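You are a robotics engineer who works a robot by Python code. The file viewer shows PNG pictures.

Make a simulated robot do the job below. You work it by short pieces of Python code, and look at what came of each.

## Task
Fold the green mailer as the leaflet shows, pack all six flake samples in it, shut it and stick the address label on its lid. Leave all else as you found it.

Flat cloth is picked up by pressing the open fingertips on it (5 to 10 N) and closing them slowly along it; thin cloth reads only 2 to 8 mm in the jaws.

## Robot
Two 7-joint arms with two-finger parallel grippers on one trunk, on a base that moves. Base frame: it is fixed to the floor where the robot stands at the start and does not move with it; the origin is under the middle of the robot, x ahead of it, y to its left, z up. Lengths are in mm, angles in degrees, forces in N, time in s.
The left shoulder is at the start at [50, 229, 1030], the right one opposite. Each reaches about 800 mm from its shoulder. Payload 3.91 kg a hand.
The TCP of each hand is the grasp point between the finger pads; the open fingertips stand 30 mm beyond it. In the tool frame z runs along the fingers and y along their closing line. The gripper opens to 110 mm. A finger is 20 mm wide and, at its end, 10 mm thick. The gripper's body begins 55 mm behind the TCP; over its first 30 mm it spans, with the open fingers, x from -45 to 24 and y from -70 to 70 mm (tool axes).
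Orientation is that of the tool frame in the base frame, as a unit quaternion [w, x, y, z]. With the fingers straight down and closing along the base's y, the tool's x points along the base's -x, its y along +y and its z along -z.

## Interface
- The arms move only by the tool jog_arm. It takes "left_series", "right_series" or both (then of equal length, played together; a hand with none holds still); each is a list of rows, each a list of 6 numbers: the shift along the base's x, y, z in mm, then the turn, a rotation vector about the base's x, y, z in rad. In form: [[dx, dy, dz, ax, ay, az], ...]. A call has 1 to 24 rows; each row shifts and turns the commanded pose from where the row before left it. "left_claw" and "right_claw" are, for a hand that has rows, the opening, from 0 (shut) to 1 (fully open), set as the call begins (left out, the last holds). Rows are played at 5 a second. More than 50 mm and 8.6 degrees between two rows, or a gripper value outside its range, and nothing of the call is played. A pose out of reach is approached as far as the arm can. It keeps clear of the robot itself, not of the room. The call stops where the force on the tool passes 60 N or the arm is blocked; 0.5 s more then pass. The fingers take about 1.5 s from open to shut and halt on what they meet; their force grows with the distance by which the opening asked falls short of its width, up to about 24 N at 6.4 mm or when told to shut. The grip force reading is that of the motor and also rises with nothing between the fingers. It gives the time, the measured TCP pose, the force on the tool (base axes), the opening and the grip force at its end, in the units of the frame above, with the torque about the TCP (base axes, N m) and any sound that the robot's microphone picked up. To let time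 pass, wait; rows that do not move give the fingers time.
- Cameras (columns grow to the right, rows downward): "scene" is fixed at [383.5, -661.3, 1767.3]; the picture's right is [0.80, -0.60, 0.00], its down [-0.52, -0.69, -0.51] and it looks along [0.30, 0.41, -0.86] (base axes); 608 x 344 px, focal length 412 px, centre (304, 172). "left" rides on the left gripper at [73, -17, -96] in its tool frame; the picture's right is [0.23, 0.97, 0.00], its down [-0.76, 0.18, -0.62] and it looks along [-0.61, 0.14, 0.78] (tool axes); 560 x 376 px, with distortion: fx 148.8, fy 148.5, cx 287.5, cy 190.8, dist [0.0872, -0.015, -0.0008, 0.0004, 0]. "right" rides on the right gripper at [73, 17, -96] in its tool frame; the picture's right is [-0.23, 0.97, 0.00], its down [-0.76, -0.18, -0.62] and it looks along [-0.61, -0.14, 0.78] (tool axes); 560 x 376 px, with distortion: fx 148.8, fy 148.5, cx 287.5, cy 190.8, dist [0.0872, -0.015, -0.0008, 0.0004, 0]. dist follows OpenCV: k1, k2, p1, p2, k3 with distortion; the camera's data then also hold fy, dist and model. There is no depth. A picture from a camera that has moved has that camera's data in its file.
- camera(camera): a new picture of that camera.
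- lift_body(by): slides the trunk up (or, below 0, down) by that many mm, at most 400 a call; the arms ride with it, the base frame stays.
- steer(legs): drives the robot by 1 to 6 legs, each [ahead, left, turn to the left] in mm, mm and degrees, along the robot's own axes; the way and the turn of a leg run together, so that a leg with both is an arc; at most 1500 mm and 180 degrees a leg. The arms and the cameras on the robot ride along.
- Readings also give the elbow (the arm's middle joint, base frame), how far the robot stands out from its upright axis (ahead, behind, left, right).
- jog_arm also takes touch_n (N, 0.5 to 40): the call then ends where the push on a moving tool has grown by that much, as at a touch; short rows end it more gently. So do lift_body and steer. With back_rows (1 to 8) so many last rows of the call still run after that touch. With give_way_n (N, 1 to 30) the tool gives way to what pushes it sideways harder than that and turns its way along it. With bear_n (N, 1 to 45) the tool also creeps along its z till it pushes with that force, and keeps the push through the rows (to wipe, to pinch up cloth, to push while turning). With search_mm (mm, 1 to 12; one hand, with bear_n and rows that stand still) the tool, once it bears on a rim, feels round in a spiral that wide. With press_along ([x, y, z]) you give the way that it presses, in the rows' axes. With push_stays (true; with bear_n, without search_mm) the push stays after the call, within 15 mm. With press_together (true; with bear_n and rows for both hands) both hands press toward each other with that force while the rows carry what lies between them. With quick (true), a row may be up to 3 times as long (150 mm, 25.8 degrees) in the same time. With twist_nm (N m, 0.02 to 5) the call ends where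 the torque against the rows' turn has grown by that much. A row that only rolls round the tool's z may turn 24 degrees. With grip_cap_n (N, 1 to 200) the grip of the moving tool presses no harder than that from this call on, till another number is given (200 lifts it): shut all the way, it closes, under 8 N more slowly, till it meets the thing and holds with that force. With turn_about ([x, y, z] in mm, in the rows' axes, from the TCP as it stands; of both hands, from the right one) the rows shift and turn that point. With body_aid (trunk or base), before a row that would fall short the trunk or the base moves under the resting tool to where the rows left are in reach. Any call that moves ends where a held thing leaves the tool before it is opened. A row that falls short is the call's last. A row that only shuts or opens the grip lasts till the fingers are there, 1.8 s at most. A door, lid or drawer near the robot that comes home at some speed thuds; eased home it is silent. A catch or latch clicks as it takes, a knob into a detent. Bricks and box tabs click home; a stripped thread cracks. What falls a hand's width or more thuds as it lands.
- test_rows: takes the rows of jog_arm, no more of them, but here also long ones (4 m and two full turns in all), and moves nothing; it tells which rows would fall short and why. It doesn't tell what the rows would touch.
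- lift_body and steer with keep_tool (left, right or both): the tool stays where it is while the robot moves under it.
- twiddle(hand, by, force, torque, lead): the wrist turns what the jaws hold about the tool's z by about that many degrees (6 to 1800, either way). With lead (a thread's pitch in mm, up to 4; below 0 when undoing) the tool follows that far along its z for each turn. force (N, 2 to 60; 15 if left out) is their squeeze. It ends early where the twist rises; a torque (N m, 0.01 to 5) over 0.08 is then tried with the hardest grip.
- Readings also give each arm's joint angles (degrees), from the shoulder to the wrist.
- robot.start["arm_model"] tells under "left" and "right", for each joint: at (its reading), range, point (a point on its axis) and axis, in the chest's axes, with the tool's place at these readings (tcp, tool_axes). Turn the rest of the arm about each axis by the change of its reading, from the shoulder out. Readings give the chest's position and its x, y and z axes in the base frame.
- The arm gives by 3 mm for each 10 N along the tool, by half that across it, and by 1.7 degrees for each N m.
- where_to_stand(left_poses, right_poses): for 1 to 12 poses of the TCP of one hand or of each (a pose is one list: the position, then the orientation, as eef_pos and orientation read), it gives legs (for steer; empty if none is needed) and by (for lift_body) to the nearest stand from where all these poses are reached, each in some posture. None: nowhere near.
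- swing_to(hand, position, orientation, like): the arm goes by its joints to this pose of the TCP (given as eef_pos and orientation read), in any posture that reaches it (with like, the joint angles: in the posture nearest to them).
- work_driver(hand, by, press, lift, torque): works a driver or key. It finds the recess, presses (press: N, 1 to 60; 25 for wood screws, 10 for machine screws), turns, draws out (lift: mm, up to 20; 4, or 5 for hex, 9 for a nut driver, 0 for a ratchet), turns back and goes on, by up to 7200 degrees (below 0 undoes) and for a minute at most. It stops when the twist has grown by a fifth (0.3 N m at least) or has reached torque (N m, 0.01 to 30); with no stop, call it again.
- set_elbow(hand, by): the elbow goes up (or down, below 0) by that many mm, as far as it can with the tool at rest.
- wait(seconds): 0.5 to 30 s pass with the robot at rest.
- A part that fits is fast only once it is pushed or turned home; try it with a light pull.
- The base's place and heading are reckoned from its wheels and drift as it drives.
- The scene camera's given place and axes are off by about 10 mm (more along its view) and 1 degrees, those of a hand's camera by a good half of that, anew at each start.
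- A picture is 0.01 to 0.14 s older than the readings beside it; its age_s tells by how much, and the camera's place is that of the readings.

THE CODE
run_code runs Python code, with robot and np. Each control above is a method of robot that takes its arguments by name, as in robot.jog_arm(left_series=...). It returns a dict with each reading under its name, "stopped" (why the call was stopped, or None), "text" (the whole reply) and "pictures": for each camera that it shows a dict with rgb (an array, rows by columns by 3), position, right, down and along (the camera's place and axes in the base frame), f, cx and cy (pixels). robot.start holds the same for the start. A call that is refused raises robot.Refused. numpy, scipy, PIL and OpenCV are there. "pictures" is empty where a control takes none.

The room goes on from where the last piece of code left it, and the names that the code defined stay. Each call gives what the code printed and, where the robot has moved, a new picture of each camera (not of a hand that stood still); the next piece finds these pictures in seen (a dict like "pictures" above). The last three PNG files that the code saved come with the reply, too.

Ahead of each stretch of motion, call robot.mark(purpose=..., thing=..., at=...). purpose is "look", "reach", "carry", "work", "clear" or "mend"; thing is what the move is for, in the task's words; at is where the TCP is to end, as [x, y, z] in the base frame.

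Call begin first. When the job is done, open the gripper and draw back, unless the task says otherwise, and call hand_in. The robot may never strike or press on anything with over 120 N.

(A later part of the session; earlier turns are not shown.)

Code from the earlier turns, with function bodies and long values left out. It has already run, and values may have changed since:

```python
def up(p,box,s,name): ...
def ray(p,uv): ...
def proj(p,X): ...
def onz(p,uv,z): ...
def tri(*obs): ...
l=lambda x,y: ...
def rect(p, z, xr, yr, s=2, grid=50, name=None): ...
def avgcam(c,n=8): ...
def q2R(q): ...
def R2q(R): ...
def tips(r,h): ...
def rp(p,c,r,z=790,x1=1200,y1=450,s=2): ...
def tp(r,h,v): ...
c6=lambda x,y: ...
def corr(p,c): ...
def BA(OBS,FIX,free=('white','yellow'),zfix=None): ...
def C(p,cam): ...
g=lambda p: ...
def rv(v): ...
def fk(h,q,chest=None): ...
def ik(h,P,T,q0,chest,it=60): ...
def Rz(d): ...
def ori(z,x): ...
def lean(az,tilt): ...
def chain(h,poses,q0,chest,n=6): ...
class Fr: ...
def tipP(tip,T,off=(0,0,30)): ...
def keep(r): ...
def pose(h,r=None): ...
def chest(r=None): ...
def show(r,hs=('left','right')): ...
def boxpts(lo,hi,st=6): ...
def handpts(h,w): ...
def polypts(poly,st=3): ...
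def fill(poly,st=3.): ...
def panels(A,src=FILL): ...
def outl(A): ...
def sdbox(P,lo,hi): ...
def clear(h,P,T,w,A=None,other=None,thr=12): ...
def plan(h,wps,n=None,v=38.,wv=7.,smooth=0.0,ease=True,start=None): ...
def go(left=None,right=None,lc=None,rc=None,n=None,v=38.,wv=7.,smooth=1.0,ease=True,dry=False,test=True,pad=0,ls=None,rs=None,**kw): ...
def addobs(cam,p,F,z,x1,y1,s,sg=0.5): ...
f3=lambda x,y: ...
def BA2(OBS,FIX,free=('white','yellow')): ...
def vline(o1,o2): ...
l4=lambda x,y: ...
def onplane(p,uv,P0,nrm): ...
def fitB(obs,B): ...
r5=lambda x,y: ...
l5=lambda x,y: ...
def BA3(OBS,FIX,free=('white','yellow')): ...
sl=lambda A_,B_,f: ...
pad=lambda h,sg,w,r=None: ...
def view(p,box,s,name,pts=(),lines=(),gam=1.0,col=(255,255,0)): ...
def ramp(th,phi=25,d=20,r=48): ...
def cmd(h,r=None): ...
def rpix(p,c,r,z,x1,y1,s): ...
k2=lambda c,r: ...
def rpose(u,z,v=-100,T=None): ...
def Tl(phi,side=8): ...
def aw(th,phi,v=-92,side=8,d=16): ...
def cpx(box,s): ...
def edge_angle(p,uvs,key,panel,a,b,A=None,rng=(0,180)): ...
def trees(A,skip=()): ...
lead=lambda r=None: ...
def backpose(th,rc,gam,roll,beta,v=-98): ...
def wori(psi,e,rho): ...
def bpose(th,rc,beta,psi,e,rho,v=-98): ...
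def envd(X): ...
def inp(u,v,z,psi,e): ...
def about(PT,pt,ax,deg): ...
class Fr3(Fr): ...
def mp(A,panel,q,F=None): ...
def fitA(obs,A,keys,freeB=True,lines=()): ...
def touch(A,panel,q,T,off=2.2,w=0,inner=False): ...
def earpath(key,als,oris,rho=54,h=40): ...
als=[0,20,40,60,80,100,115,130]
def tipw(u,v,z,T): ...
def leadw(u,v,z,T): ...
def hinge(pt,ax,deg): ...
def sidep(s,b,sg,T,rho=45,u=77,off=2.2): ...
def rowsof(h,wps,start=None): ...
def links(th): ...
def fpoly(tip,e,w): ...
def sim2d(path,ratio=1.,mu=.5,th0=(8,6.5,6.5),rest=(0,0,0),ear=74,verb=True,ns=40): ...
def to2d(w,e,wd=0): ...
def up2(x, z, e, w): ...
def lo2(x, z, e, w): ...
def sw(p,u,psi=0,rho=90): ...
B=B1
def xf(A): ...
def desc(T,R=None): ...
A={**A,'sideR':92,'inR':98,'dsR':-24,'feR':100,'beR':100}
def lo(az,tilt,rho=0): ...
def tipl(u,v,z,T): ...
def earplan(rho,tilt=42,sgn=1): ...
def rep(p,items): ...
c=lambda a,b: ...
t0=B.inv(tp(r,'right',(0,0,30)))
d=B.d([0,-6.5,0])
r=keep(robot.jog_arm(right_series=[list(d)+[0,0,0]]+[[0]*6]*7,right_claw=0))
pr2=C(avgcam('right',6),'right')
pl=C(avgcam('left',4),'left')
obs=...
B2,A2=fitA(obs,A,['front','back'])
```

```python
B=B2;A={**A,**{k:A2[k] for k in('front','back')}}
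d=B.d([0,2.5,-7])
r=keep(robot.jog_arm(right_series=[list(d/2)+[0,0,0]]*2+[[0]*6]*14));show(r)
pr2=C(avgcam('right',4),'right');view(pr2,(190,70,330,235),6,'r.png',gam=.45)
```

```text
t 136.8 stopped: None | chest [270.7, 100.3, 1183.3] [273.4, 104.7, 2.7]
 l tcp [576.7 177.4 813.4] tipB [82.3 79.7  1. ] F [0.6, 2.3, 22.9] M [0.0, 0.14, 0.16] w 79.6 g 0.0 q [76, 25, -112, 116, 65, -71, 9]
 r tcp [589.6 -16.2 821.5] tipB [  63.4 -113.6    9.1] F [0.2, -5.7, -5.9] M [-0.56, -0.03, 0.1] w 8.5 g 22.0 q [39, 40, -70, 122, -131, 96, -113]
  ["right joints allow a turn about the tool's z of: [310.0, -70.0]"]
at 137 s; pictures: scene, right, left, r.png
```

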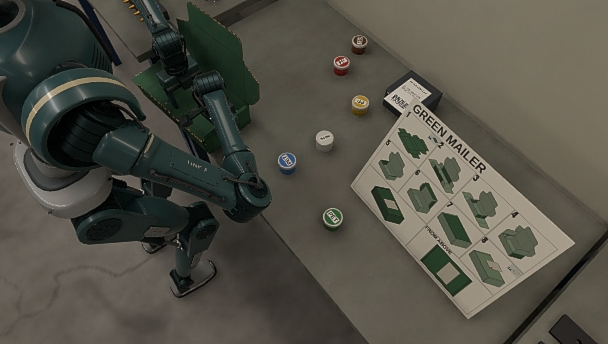

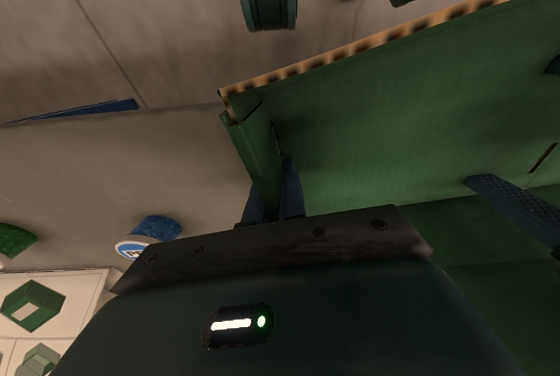

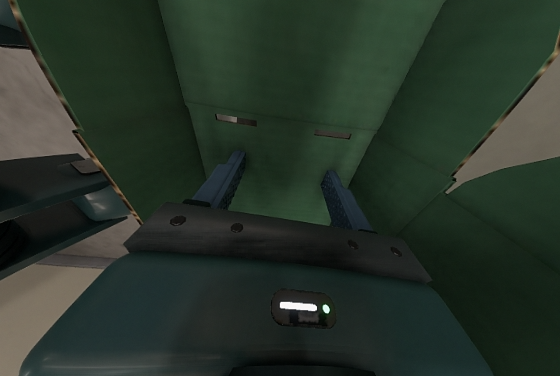

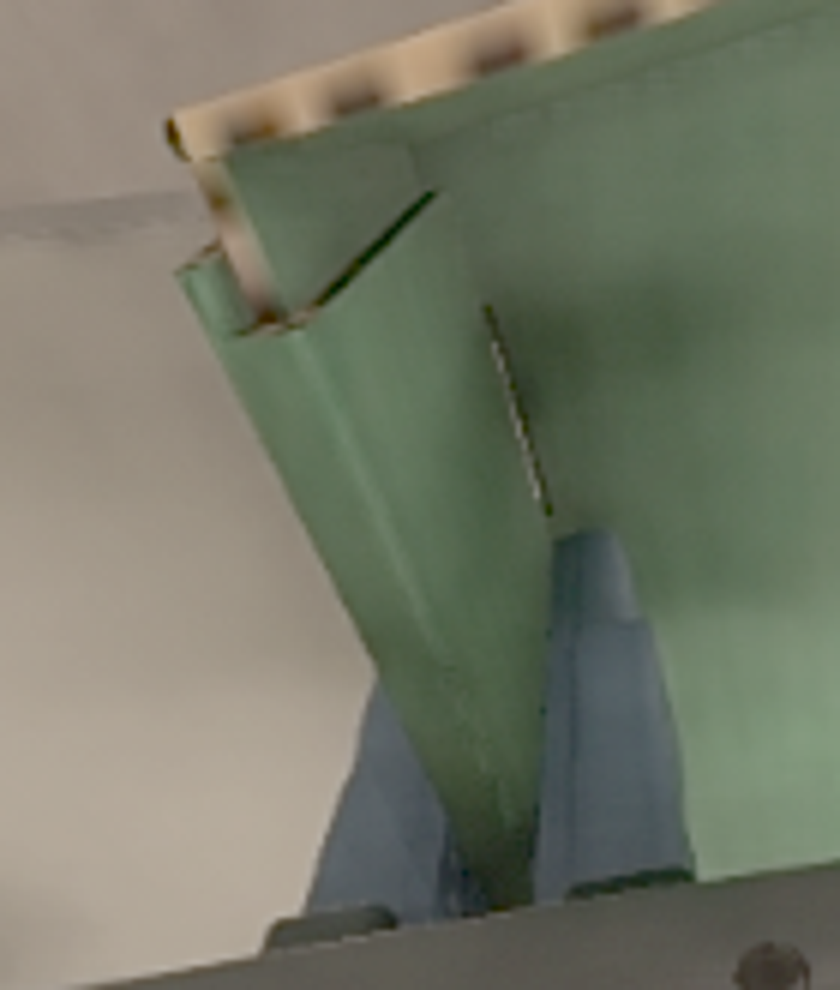

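```python
print(r['text']);print([k for k in r.keys()])
pl=C(avgcam('left',4),'left');pr2=C(avgcam('right',8),'right')
obs=[(pl,'base',(36,113.8),(236,120)),(pl,'base',(117,113.8),(333,134)),(pl,'base',(155,119),(378,132)),(pl,'base',(0,119),(186,105)),(pl,'front',(-68,119),(73,131)),(pl,'back',(223,119),(454,180))]
B2,A2=fitA(obs,A,['front','back']);B=B2
slot=lambda u0,v0:[B.p(u0+a,v0+b,0) for a,b in((-14,-2.5),(14,-2.5),(14,2.5),(-14,2.5),(-14,-2.5))]
view(pr2,(210,80,310,180),10,'r.png',gam=.45,lines=[slot(36,-113.8),[B.p(0,119,0),B.p(0,-119,0),B.p(155,-119,0)]])
```

```text
t: 136.8
left_eef_pos: [576.7, 177.4, 813.4]
left_orientation: [0.003, 0.682, 0.732, -0.001]
left_force: [0.6, 2.3, 22.9]
left_mean force: [1.0, 1.75, 20.81]
left_still pressing with: 22
left_torque: [0.0, 0.14, 0.16]
left_gripper_width: 79.6
left_grasp_force: 0.0
left_joint angles: [76.2, 25.2, -112.4, 116.2, 65.0, -70.8, 9.0]
left_elbow: [582.1, 461.1, 1106.5]
right_eef_pos: [589.6, -16.2, 821.5]
right_orientation: [0.002, -0.082, 0.997, -0.006]
right_force: [0.2, -5.7, -5.9]
right_mean force: [-0.63, -6.11, -5.32]
right_torque: [-0.56, -0.03, 0.1]
right_gripper_width: 8.5
right_grasp_force: 22.0
right_joint angles: [39.0, 39.7, -70.4, 122.3, -130.7, 96.5, -113.1]
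right_elbow: [502.7, -300.5, 994.1]
right joints allow a turn about the tool's z of: [310.0, -70.0]
trunk travel left (down, up): [-403.0, 100.0]
robot x, y, heading: [273.4, 104.7, 2.7]
stands out: [389.0, 295.0, 408.0, 479.0]
chest position: [270.7, 100.3, 1183.3]
chest axes: [[0.9988, 0.0492, 0.0008], [-0.0492, 0.9988, 0.0006], [-0.0008, -0.0006, 1.0]]
['stopped', 'text', 't', 'left_eef_pos', 'left_orientation', 'left_force', 'left_mean force', 'left_still pressing with', 'left_torque', 'left_gripper_width', 'left_grasp_force', 'left_joint angles', 'left_elbow', 'right_eef_pos', 'right_orientation', 'right_force', 'right_mean force', 'right_torque', 'right_gripper_width', 'right_grasp_force', 'right_joint angles', 'right_elbow', "right joints allow a turn about the tool's z of", 'trunk travel left (down, up)', 'robot x, y, heading', 'stands out', 'chest position', 'chest axes', 'pictures']
B [508.1  87.1 782.4] 9.78 {'front': 81.0, 'back': 84.0} res [ 0.4  1.2 -0.8  0.6  0.3  1.3 -0.4  0.3  0.1 -0.7  0.1 -3. ]
at 137 s; pictures: r.png
```

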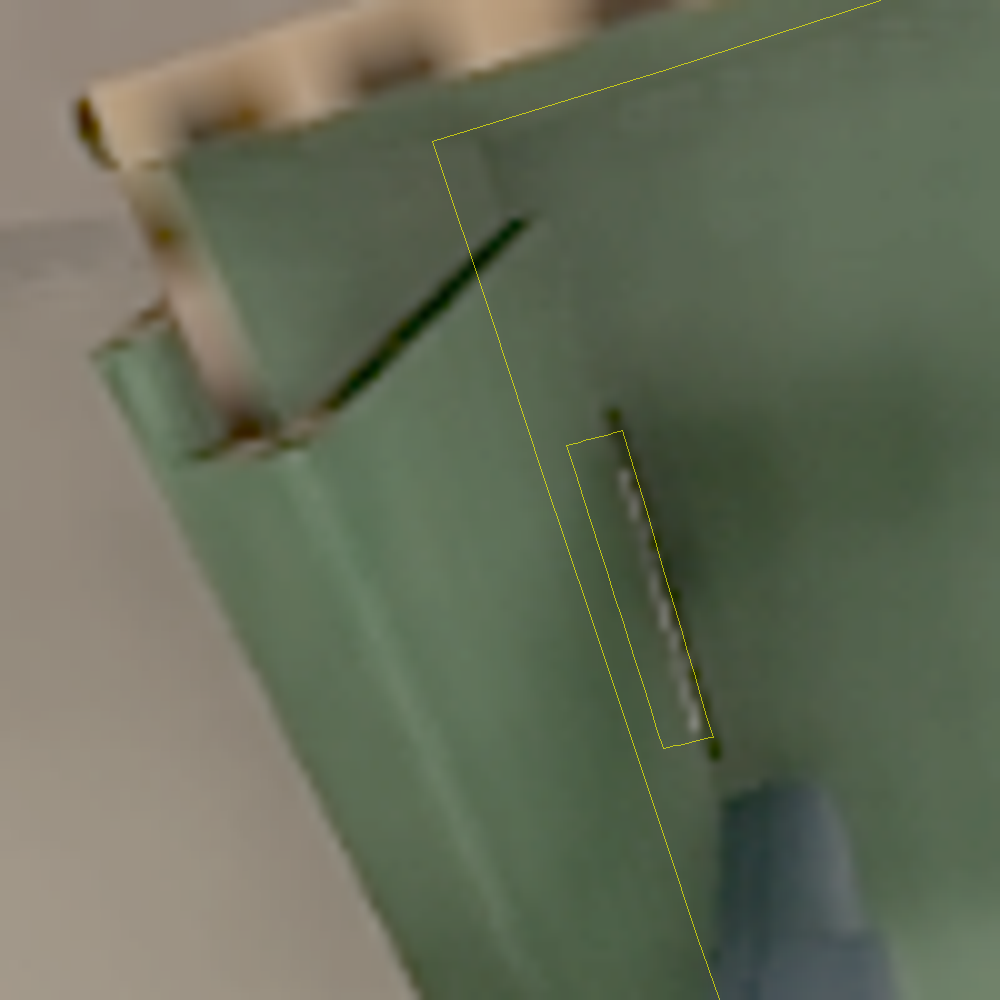

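```python
d=B.d([0,-1,-7])
robot.mark(purpose='work',thing='right inner panel of the mailer',at=B.p(63,-113.5,34).round().tolist())
r=keep(robot.jog_arm(right_series=[list(d/2)+[0,0,0]]*2+[[0]*6]*14,bear_n=36,press_along=[0,0,-1]));show(r)
pr2=C(avgcam('right',6),'right');view(pr2,(210,80,310,180),10,'r.png',gam=.45)
```

```text
t 140.3 stopped: None | chest [268.1, 100.8, 1182.8] [273.4, 104.7, 2.7]
 l tcp [576.  176.6 812.1] tipB [82.1 76.5 -0.3] F [3.7, 1.9, 23.8] M [0.08, 0.36, 0.16] w 79.6 g 0.0 q [76, 25, -112, 116, 65, -71, 9]
 r tcp [591.2 -15.2 812.1] tipB [  64.9 -115.    -0.3] F [-4.5, -11.6, 34.6] M [-0.21, 0.1, 0.09] w 8.6 g 22.1 q [38, 40, -71, 121, -132, 94, -114]
  ["right joints allow a turn about the tool's z of: [320.0, -70.0]"]
at 140 s; pictures: scene, right, r.png
```

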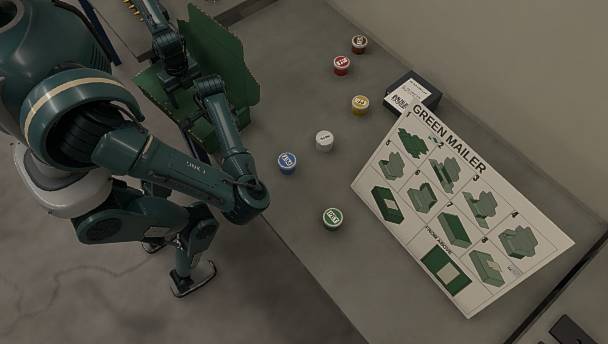

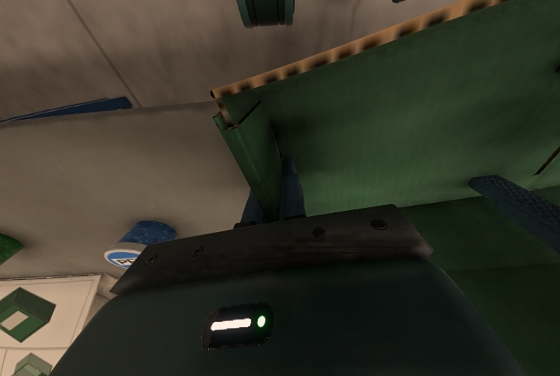

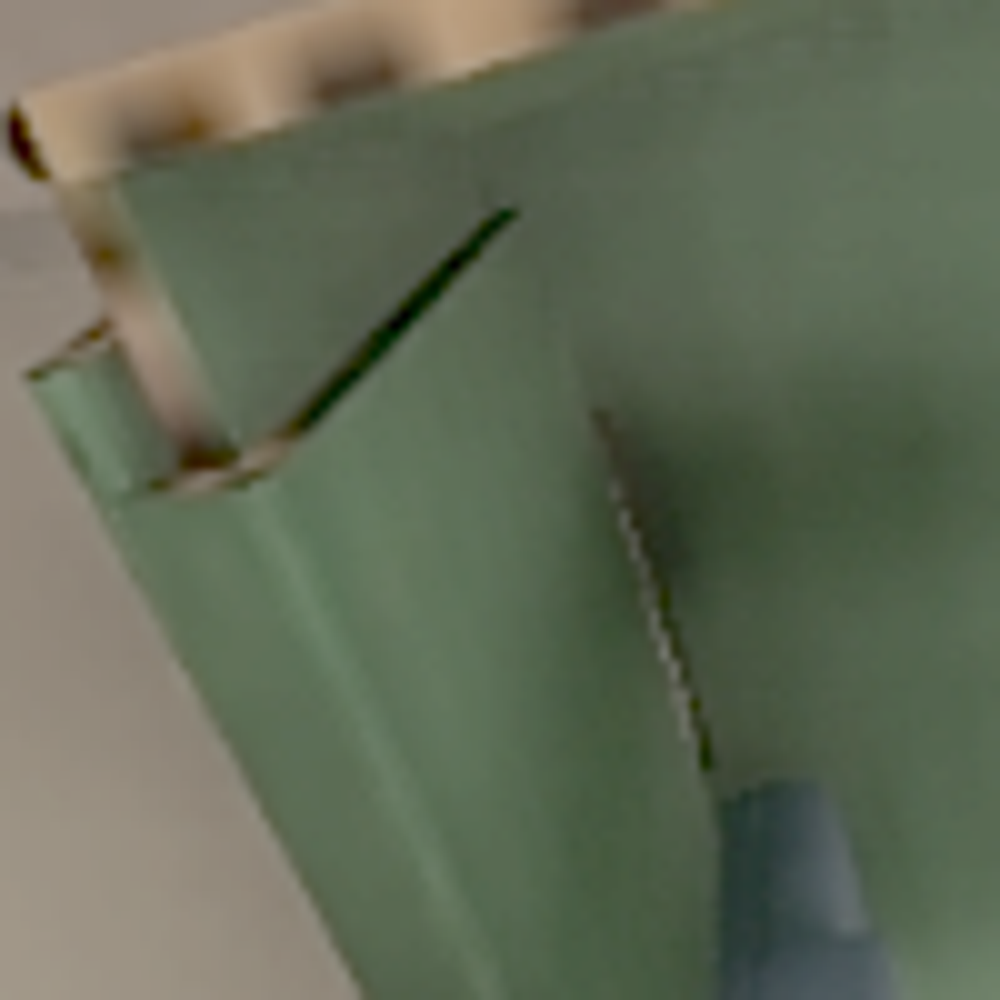

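```python
A={**A,'front':81.5,'back':83.5,'sideR':90,'inR':180,'dsR':-30,'feR':90,'beR':90};A0=dict(A)
PRh,TRh=pose('right');PLh,TLh=pose('left')
tl=38
EBl=earpath('beL',als,[lo(a,tl,90) for a in np.linspace(90,104,8)],h=44)
EFl=earpath('feL',als,[lo(a,tl,90) for a in np.linspace(92,80,8)],h=44)
I_=[tipl(82,84,45,lo(90,6,168)),tipl(108,142,88,lo(90,24,128)),tipl(172,190,88,lo(90,36,97)),tipl(182,182,56,lo(90,tl,90)),EBl[0]]
ls=(PLh-[0,0,9],TLh)
def chk(h,PL,w,A,other,thr=12,skip=()):
    m={}
    for i,(P,T) in enumerate(PL):
        for k_,v_ in clear(h,P,T,w,A,other=other,thr=thr).items():
            if k_ in skip: continue
            if v_<m.get(k_,(99,))[0]: m[k_]=(v_,i)
    print('   ',m)
PL=go(left=I_,ls=ls,dry=True,smooth=.6,v=30)['left'];chk('left',PL[3:],0,A,(PRh,TRh,10))
for key,E in(('beL',EBl),('feL',EFl)):
    for a,w in zip(als,E):
        c=clear('left',*w,0,{**A,key:a},other=(PRh,TRh,10),thr=12);print(key,a,B.inv(w[0]+30*w[1][:,2]).round(),c)
TRl=[EBl[6],EBl[5],EBl[4],tipl(95,165,50,lo(98,tl,90)),tipl(30,213,52,lo(94,tl,90)),tipl(-22,212,48,lo(92,tl,90)),EFl[0]]
print(robot.test_rows(left_series=rowsof('left',I_+EBl[2::2]+EBl[-1:]+TRl[2:]+EFl[2::2]+EFl[-1:],ls))['text'])
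```

```text
17 rows; every row is in reach {'left': (np.float64(25.0), np.float64(6.7))}
    {'body:dustL': (3, 9), 'fing:beL': (7, 14), 'body:nbstuff': (6, 14)}
beL 0 [178. 173.  40.] {'fing:beL': 7, 'body:nbstuff': 6}
beL 20 [154. 174.  43.] {'fing:beL': 3, 'body:nbstuff': 9}
beL 40 [136. 169.  45.] {'fing:beL': 2}
beL 60 [120. 158.  47.] {'fing:beL': 3}
beL 80 [109. 140.  48.] {'fing:beL': 3}
beL 100 [106. 118.  49.] {'fing:beL': 2}
beL 115 [107. 106.  48.] {'fing:beL': 3}
beL 130 [111.  93.  48.] {'fing:beL': 3}
feL 0 [-25. 173.  39.] {'fing:feL': 7}
feL 20 [ -1. 174.  43.] {'fing:feL': 2}
feL 40 [ 17. 169.  46.] {'fing:feL': 2}
feL 60 [ 33. 157.  48.] {'fing:feL': 3}
feL 80 [ 44. 139.  50.] {'fing:feL': 2}
feL 100 [ 48. 119.  50.] {'fing:feL': 2}
feL 115 [ 46. 106.  50.] {'fing:feL': 2}
feL 130 [42. 93. 49.] {'fing:feL': 3}
every row is in reach
at 140 s; pictures: scene
```

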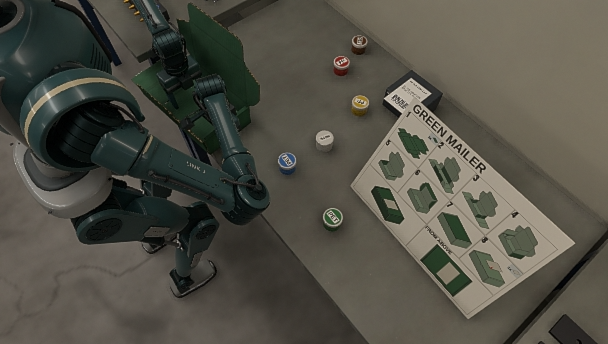

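```python
I_=[tipl(80,88,48,lo(90,8,166)),tipl(100,160,92,lo(90,28,124)),tipl(176,204,90,lo(90,38,95)),tipl(187,188,60,lo(90,tl,90)),(EBl[0][0]+B.d([3,0,0]),EBl[0][1])]
PL=go(left=I_,ls=ls,dry=True,smooth=.5,v=30)['left'];chk('left',PL[3:],0,A,(PRh,TRh,10))
rows,_=plan('left',I_,None,30,7,.5,True,ls)
d=B.d([.5,-1.3,2.]);rr=np.zeros_like(rows);rr[0,:3]=d
robot.mark(purpose='reach',thing='back left ear of the mailer',at=I_[-1][0].round().tolist())
r=keep(robot.jog_arm(left_series=rows.round(5).tolist(),right_series=rr.round(4).tolist(),left_claw=0));show(r)
```

```text
18 rows; every row is in reach {'left': (np.float64(26.0), np.float64(6.6))}
    {'body:nbstuff': (6, 15), 'fing:beL': (10, 15)}
t 145.1 stopped: None | chest [268.9, 100.1, 1181.5] [273.4, 104.7, 2.7]
 l tcp [651.9 308.7 849. ] tipB [179.4 175.4  43. ] F [0.5, -0.3, -0.1] M [-0.02, 0.01, 0.0] w 0.0 g 17.9 q [68, 65, -98, 110, 103, -38, 35]
 r tcp [591.4 -14.9 812.1] tipB [  65.2 -114.6   -0.3] F [-4.6, -7.4, 30.6] M [-0.28, 0.05, 0.04] w 8.6 g 21.9 q [38, 40, -71, 122, -132, 94, -114]
  ["left joints allow a turn about the tool's z of: [210.0, -140.0]", "right joints allow a turn about the tool's z of: [320.0, -70.0]"]
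at 145 s; pictures: scene, left
```

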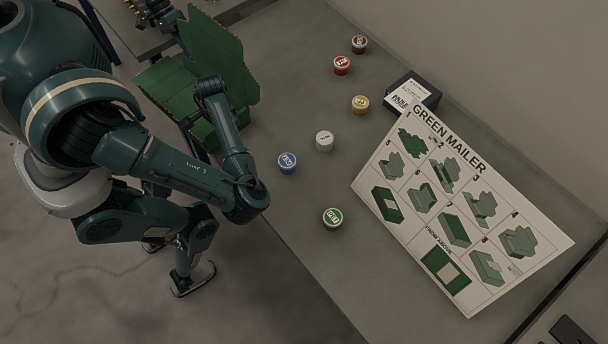

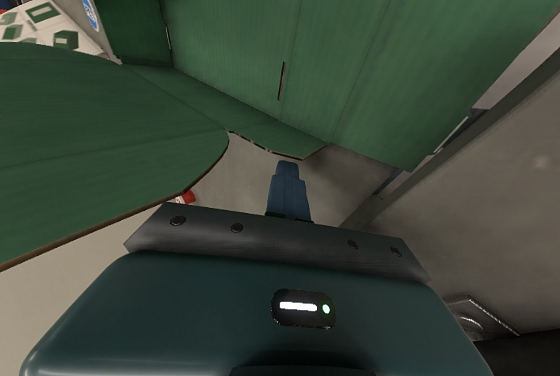

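```python
pl=C(avgcam('left',6),'left')
view(pl,(80,0,480,240),3,'l.png',lines=outl(A),gam=.7)
view(pl,(110,0,200,80),12,'l2.png',gam=.5)
```

```text
at 145 s; pictures: l.png, l2.png
```

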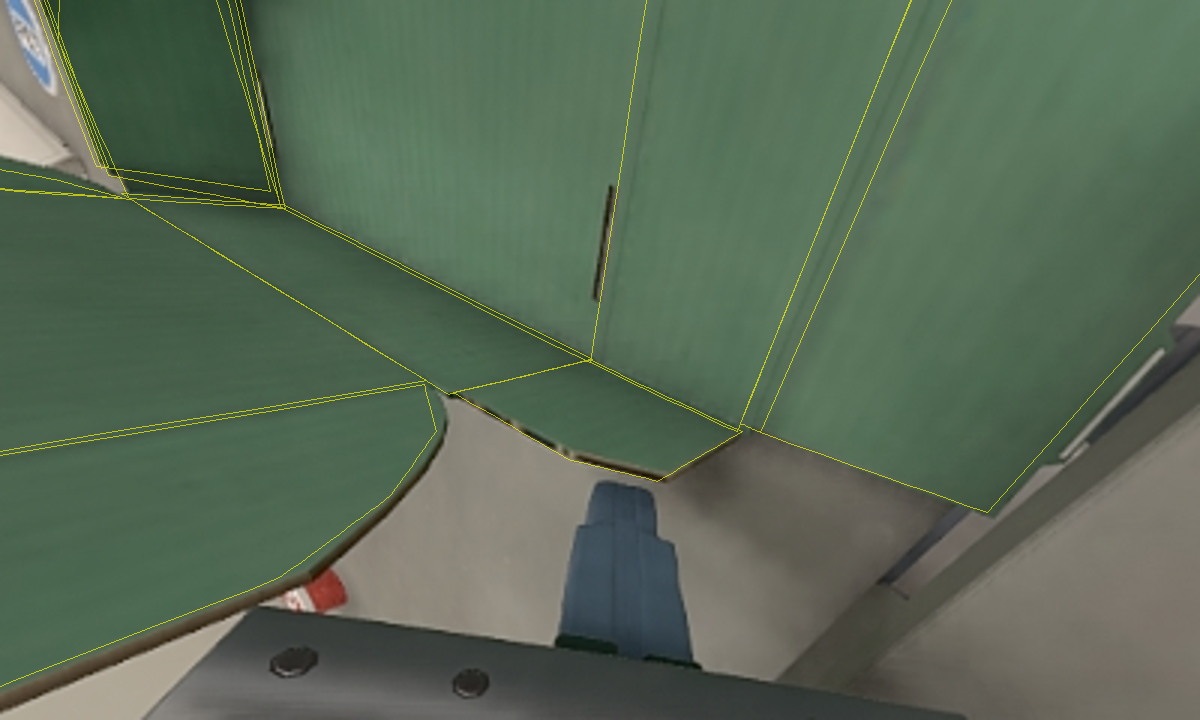

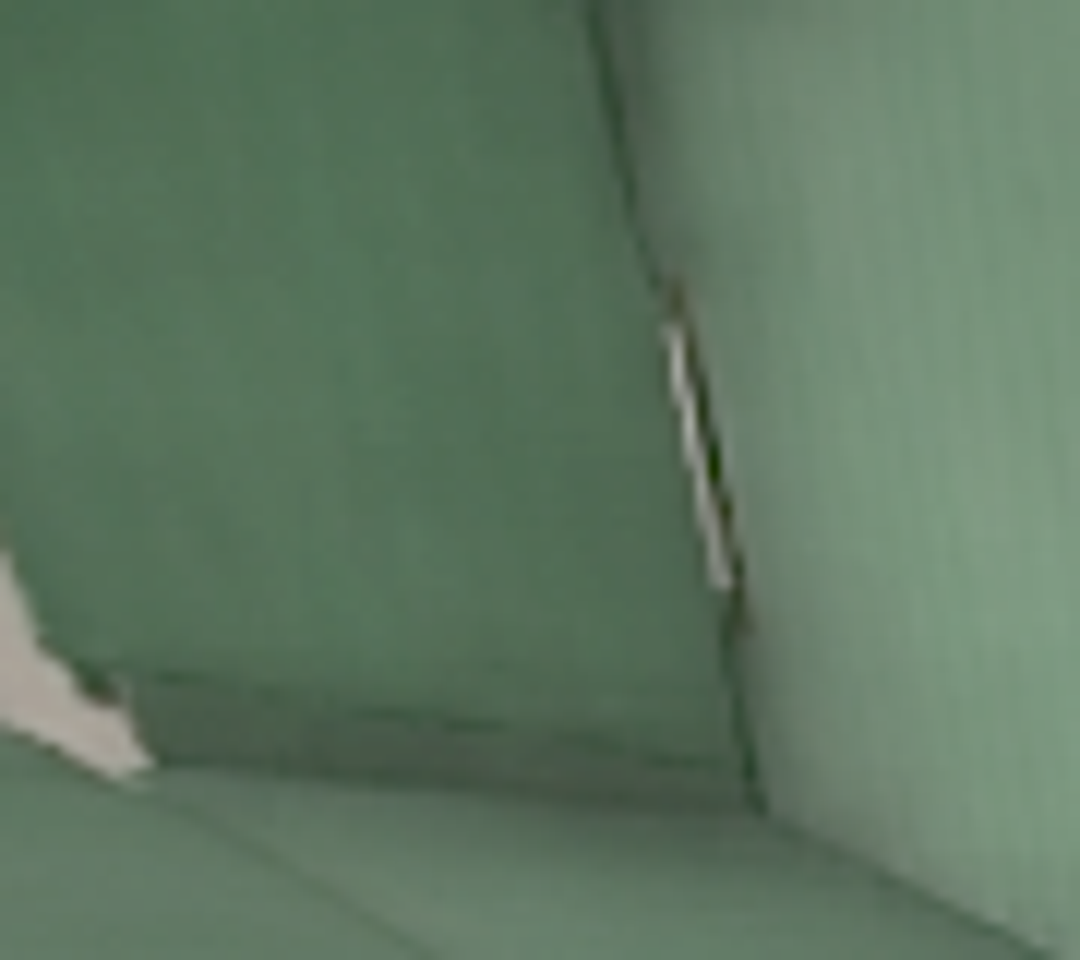

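```python
robot.mark(purpose='work',thing='back left ear of the mailer',at=EBl[-1][0].round().tolist())
r=go(left=EBl[1:],smooth=.5,v=14)
PL=go(left=TRl,dry=True,smooth=.5,v=26)['left'];chk('left',PL[3:],0,{**A,'beL':85},(PRh,TRh,10))
robot.mark(purpose='reach',thing='front left ear of the mailer',at=EFl[0][0].round().tolist())
r=go(left=TRl,smooth=.5,v=26);show(r,['right'])
```

```text
t 147.8 stopped: None | chest [268.9, 100.2, 1181.4] [273.4, 104.7, 2.7]
 l tcp [592.9 215.2 850.8] tipB [109.7  93.9  44.8] F [-0.1, 1.0, 0.0] M [0.04, 0.0, 0.02] w 0.0 g 18.4 q [59, 58, -97, 129, 49, -37, 101]
  ["left joints allow a turn about the tool's z of: [330.0, -130.0]"]
11 rows; every row is in reach {'left': (np.float64(25.0), np.float64(3.0))}
    {'fing:feL': (7, 6)}
t 150.4 stopped: None | chest [269.3, 100.4, 1185.5] [273.4, 104.7, 2.7]
 l tcp [452.9 268.1 845.3] tipB [-23.  169.4  39.2] F [-0.7, 0.6, 0.3] M [0.01, 0.03, -0.01] w 0.0 g 18.1 q [54, 80, -112, 143, 40, -28, 84]
  ["left joints allow a turn about the tool's z of: [270.0, -90.0]"]
t 150.4 stopped: None | chest [269.3, 100.4, 1185.5] [273.4, 104.7, 2.7]
 r tcp [591.3 -14.6 813.6] tipB [  65.2 -114.3    1.2] F [-4.3, -6.5, 29.4] M [-0.27, 0.0, 0.13] w 8.6 g 22.4 q [38, 40, -71, 121, -132, 94, -114]
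  ["left joints allow a turn about the tool's z of: [270.0, -90.0]"]
at 150 s; pictures: scene, left
```

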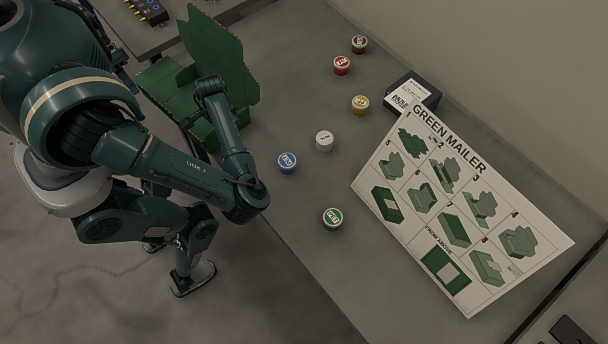

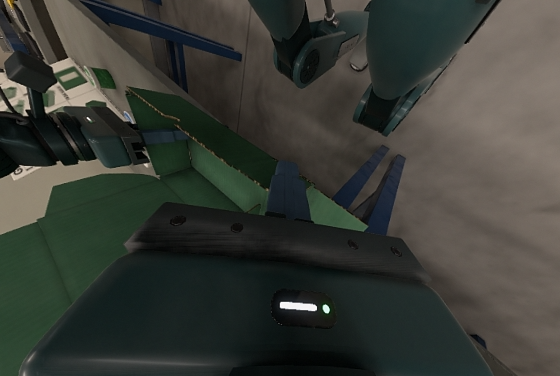

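```python
pl=C(avgcam('left',4),'left');ps=C(avgcam('scene',6),'scene')
A['beL']=86
view(pl,(80,60,400,260),3,'l.png',lines=outl(A),gam=.7)
view(ps,(120,30,250,150),8,'s.png',lines=outl(A),gam=.6)
```

```text
at 150 s; pictures: l.png, s.png
```

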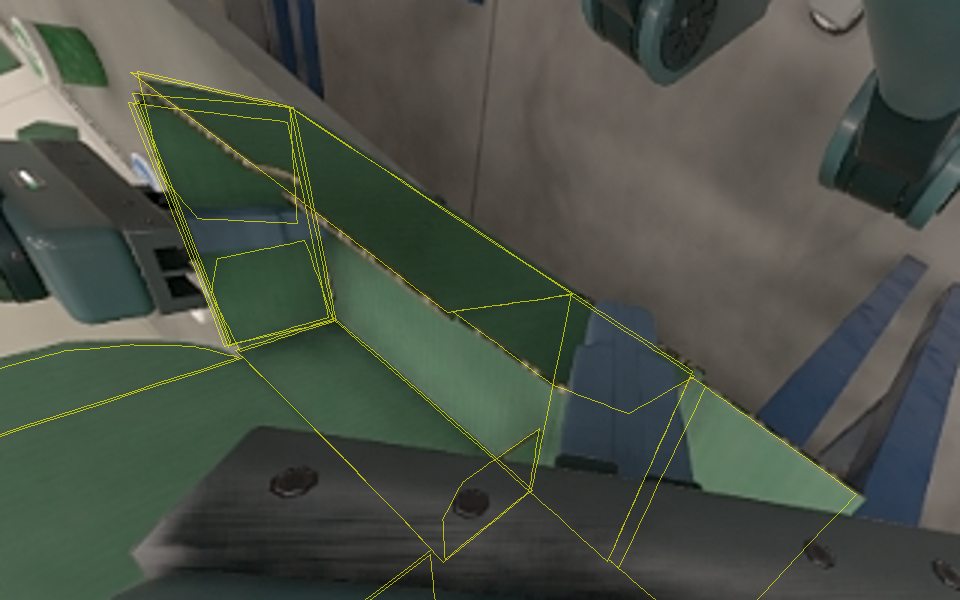

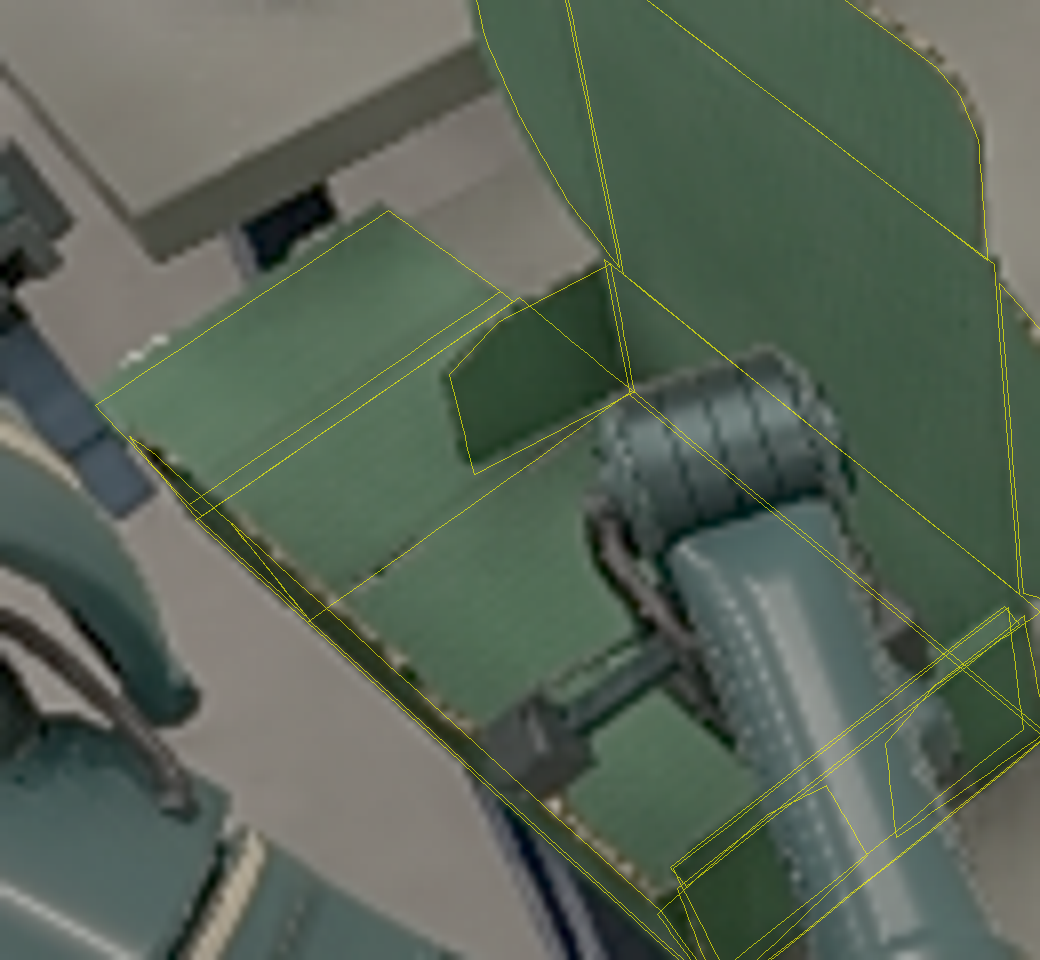

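```python
A['beL']=85
robot.mark(purpose='work',thing='front left ear of the mailer',at=EFl[-1][0].round().tolist())
EFl=earpath('feL',[0,20,40,60,80,100,118,133],[lo(a,tl,90) for a in np.linspace(88,80,8)],h=44)
r=go(left=EFl[1:],smooth=.5,v=14)
TcL=lo(90,0.01,0);TcL=B.R@ori([0,0,-1],[0,1,0])
UP=[EFl[6],EFl[5],tipl(47,140,56,lo(82,34,96)),tipl(55,150,88,lo(85,24,120))]
HP=[tipl(70,132,98,lo(88,8,160)),tipl(77.5,121,84,TcL)]
PL=go(left=UP+HP,dry=True,smooth=.5,v=26)['left'];chk('left',PL[3:],0,{**A,'feL':87},(PRh,TRh,10))
robot.mark(purpose='reach',thing='both left ears of the mailer',at=HP[-1][0].round().tolist())
r=go(left=UP,smooth=.5,v=24,wv=7.5)
PL=go(left=HP,dry=True,smooth=.5,v=26)['left'];chk('left',PL,95,{**A,'feL':87},(PRh,TRh,10))
r=go(left=HP,lc=95,smooth=.5,v=26,wv=7.5);show(r,['right'])
```

```text
t 153.0 stopped: None | chest [269.6, 100.5, 1182.7] [273.4, 104.7, 2.7]
 l tcp [533.1 205.7 854.9] tipB [41.5 94.4 48.9] F [-0.7, 0.9, 0.1] M [0.07, 0.0, 0.01] w 0.0 g 18.1 q [69, 58, -109, 132, 69, -35, 69]
  ["left joints allow a turn about the tool's z of: [280.0, -110.0]"]
15 rows; every row is in reach {'left': (np.float64(22.0), np.float64(7.0))}
    {'fing:feL': (9, 0)}
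t 154.9 stopped: None | chest [269.6, 100.6, 1182.7] [273.4, 104.7, 2.7]
 l tcp [535.1 254.4 899.2] tipB [ 54.  148.2  89.4] F [-1.0, -0.5, 0.5] M [0.01, 0.02, -0.02] w 0.0 g 17.9 q [80, 64, -108, 140, 71, -53, 50]
  ["left joints allow a turn about the tool's z of: [230.0, -120.0]"]
10 rows; every row is in reach {'left': (np.float64(7.0), np.float64(6.7))}
    {}
t 157.3 stopped: None | chest [270.2, 100.8, 1184.8] [273.4, 104.7, 2.7]
 l tcp [564.7 221.8 894.5] tipB [ 78.4 123.1  82.1] F [-0.8, -0.7, -0.4] M [-0.01, -0.01, -0.01] w 95.2 g 0.1 q [91, 35, -113, 130, 76, -72, 13]
  ["left joints allow a turn about the tool's z of: [190.0, -160.0]"]
t 157.3 stopped: None | chest [270.2, 100.8, 1184.8] [273.4, 104.7, 2.7]
 r tcp [591.1 -13.4 812.5] tipB [  65.1 -113.1    0.1] F [-2.9, -5.1, 28.7] M [-0.26, 0.03, -0.04] w 8.6 g 22.5 q [38, 40, -71, 121, -132, 94, -114]
  ["left joints allow a turn about the tool's z of: [190.0, -160.0]"]
at 157 s; pictures: scene, left
```

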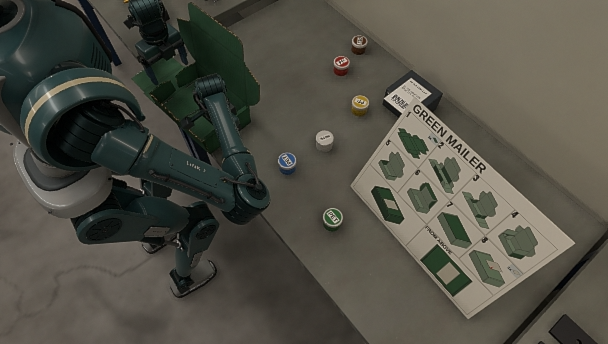

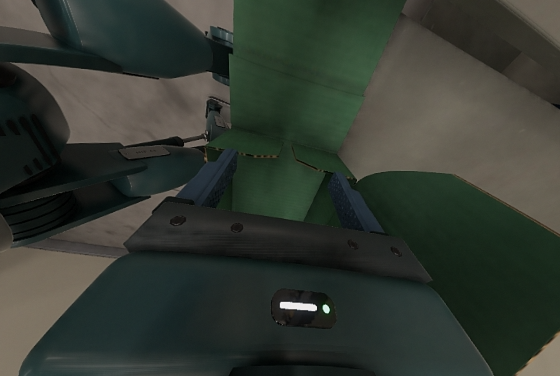

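```python
pl=C(avgcam('left',6),'left');A['feL']=88
view(pl,(180,100,400,235),5,'l.png',lines=outl(A),gam=.6)
view(pl,(180,100,400,235),5,'l2.png',gam=.6)
```

```text
at 157 s; pictures: l.png, l2.png
```

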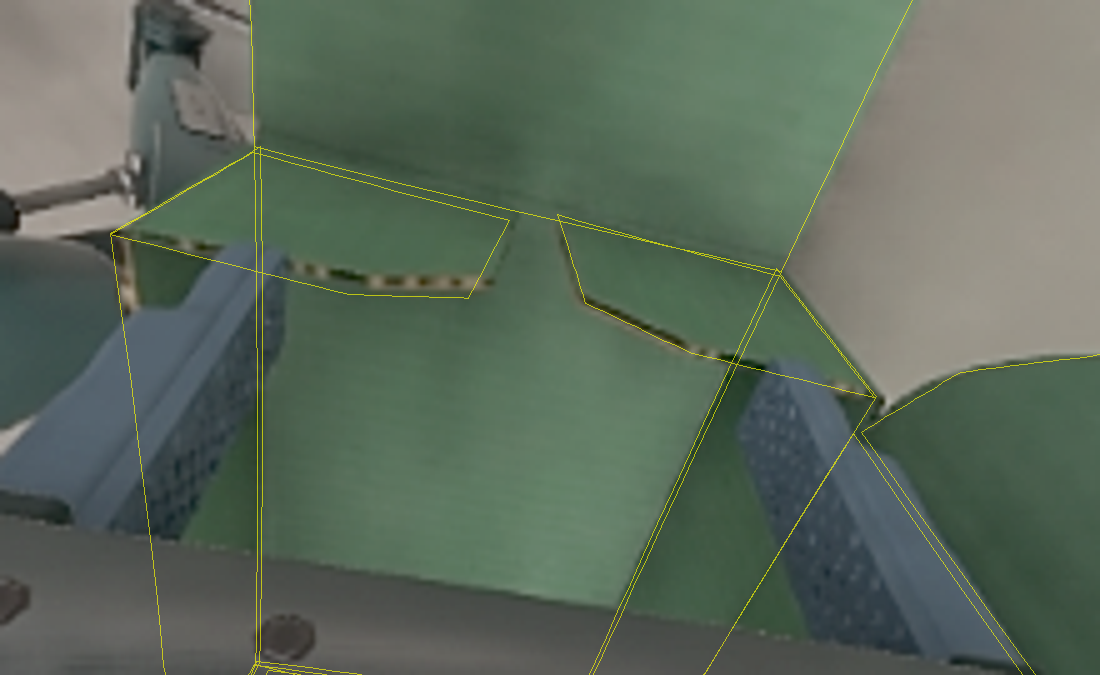

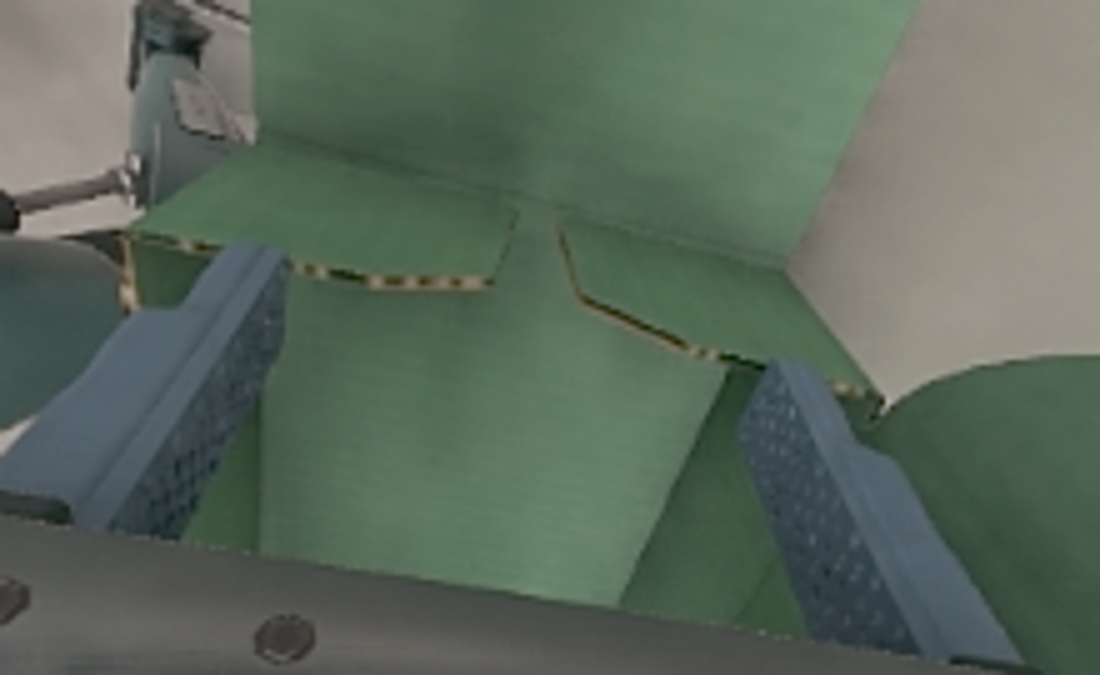

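```python
robot.mark(purpose='work',thing='left ears, to stand the front and back walls upright',at=B.p(77.5,122,94).round().tolist())
d=B.d([-1,-1.5,-17.5])
r=keep(robot.jog_arm(left_series=[list(d*f)+[0,0,0] for f in(.45,.3,.15,.1)]));show(r,['left'])
r=keep(robot.jog_arm(left_series=[[0,0,-2.5,0,0,0]]*3+[[0]*6]*5,left_claw=70/110));show(r)
pr2=C(avgcam('right',6),'right');view(pr2,(210,80,310,180),10,'r.png',gam=.45)
```

```text
t 158.3 stopped: None | chest [269.9, 100.9, 1184.9] [273.4, 104.7, 2.7]
 l tcp [563.4 219.7 879.9] tipB [ 76.9 121.2  67.5] F [-1.7, 0.5, 5.6] M [0.1, -0.2, 0.03] w 94.8 g 0.1 q [88, 34, -114, 128, 73, -71, 14]
  ["left joints allow a turn about the tool's z of: [190.0, -180.0]"]
t 160.0 stopped: None | chest [268.1, 100.1, 1184.4] [273.4, 104.7, 2.7]
 l tcp [564.7 218.  877.1] tipB [ 77.9 119.4  64.7] F [0.8, 1.0, 20.6] M [0.04, 0.1, 0.0] w 68.7 g 0.0 q [88, 34, -114, 128, 73, -72, 14]
 r tcp [591.1 -13.3 812.5] tipB [  65.2 -113.     0.1] F [-2.1, -3.0, 28.7] M [-0.32, 0.09, -0.01] w 8.6 g 22.4 q [38, 40, -71, 121, -132, 94, -114]
  ["left joints allow a turn about the tool's z of: [190.0, -180.0]"]
at 160 s; pictures: scene, left, r.png
```

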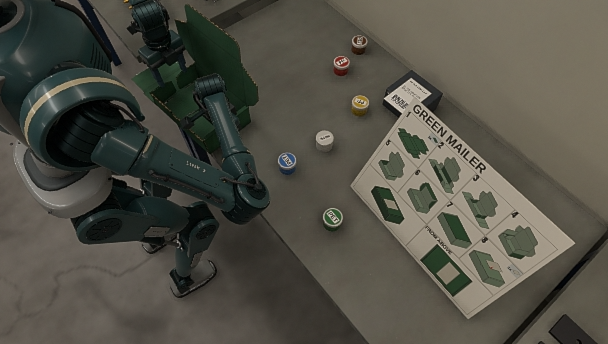

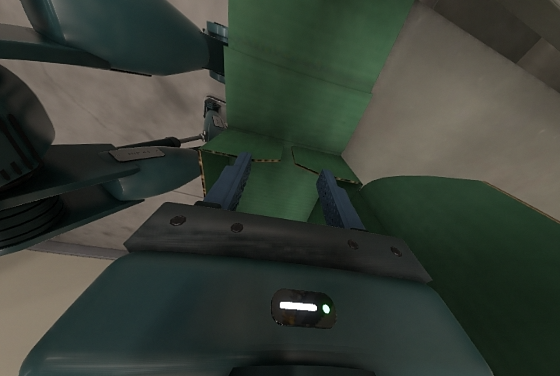

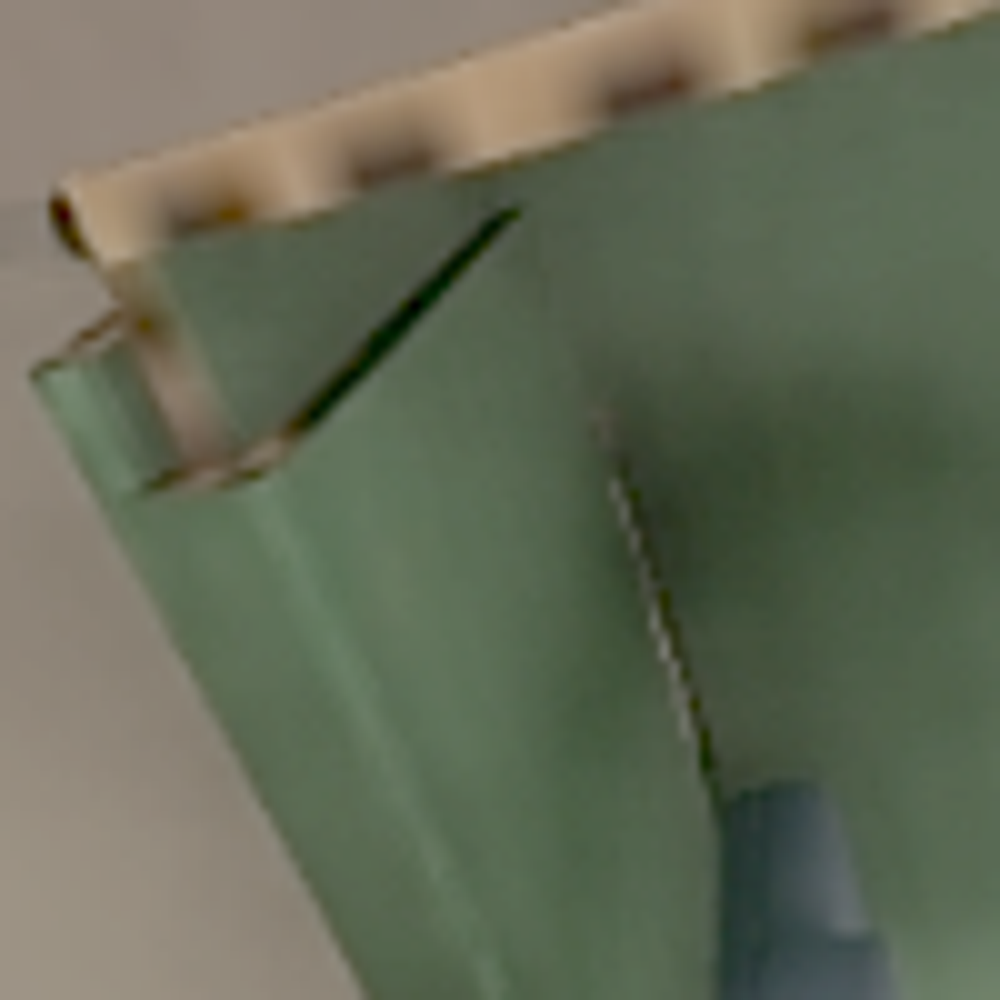

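```python
robot.mark(purpose='clear',thing='right side wall of the mailer',at=B.p(65,-113,32).round().tolist())
r=keep(robot.jog_arm(right_series=[[0,0,4.5,0,0,0]]*2));show(r,['right'])
r=keep(robot.jog_arm(right_series=[[0,0,1,0,0,0]]+[[0]*6]*3,right_claw=24/110));show(r)
pr2=C(avgcam('right',6),'right');view(pr2,(200,80,320,200),8,'r.png',gam=.45)
print(robot.camera(camera='right')['text'])
```

```text
t 160.7 stopped: None | chest [270.0, 100.1, 1183.7] [273.4, 104.8, 2.7]
 r tcp [591.1 -13.3 812.5] tipB [  65.1 -113.     0.1] F [1.0, 2.4, 2.4] M [-0.25, -0.12, 0.01] w 8.7 g 22.7 q [38, 40, -71, 121, -132, 94, -114]
  ["right joints allow a turn about the tool's z of: [320.0, -70.0]"]
t 161.6 stopped: None | chest [270.1, 99.8, 1184.1] [273.4, 104.7, 2.7]
 l tcp [564.7 218.  876.8] tipB [ 77.8 119.4  64.4] F [-0.5, 0.0, 19.8] M [0.08, 0.01, 0.0] w 67.8 g 0.1 q [88, 34, -114, 128, 73, -72, 14]
 r tcp [588.8 -15.4 813.3] tipB [  62.4 -114.4    0.9] F [0.7, -0.7, 2.3] M [0.0, 0.0, 0.03] w 23.4 g 0.0 q [38, 40, -71, 122, -132, 94, -114]
  ["right joints allow a turn about the tool's z of: [310.0, -70.0]"]
taken
at 162 s; pictures: scene, right, r.png
```

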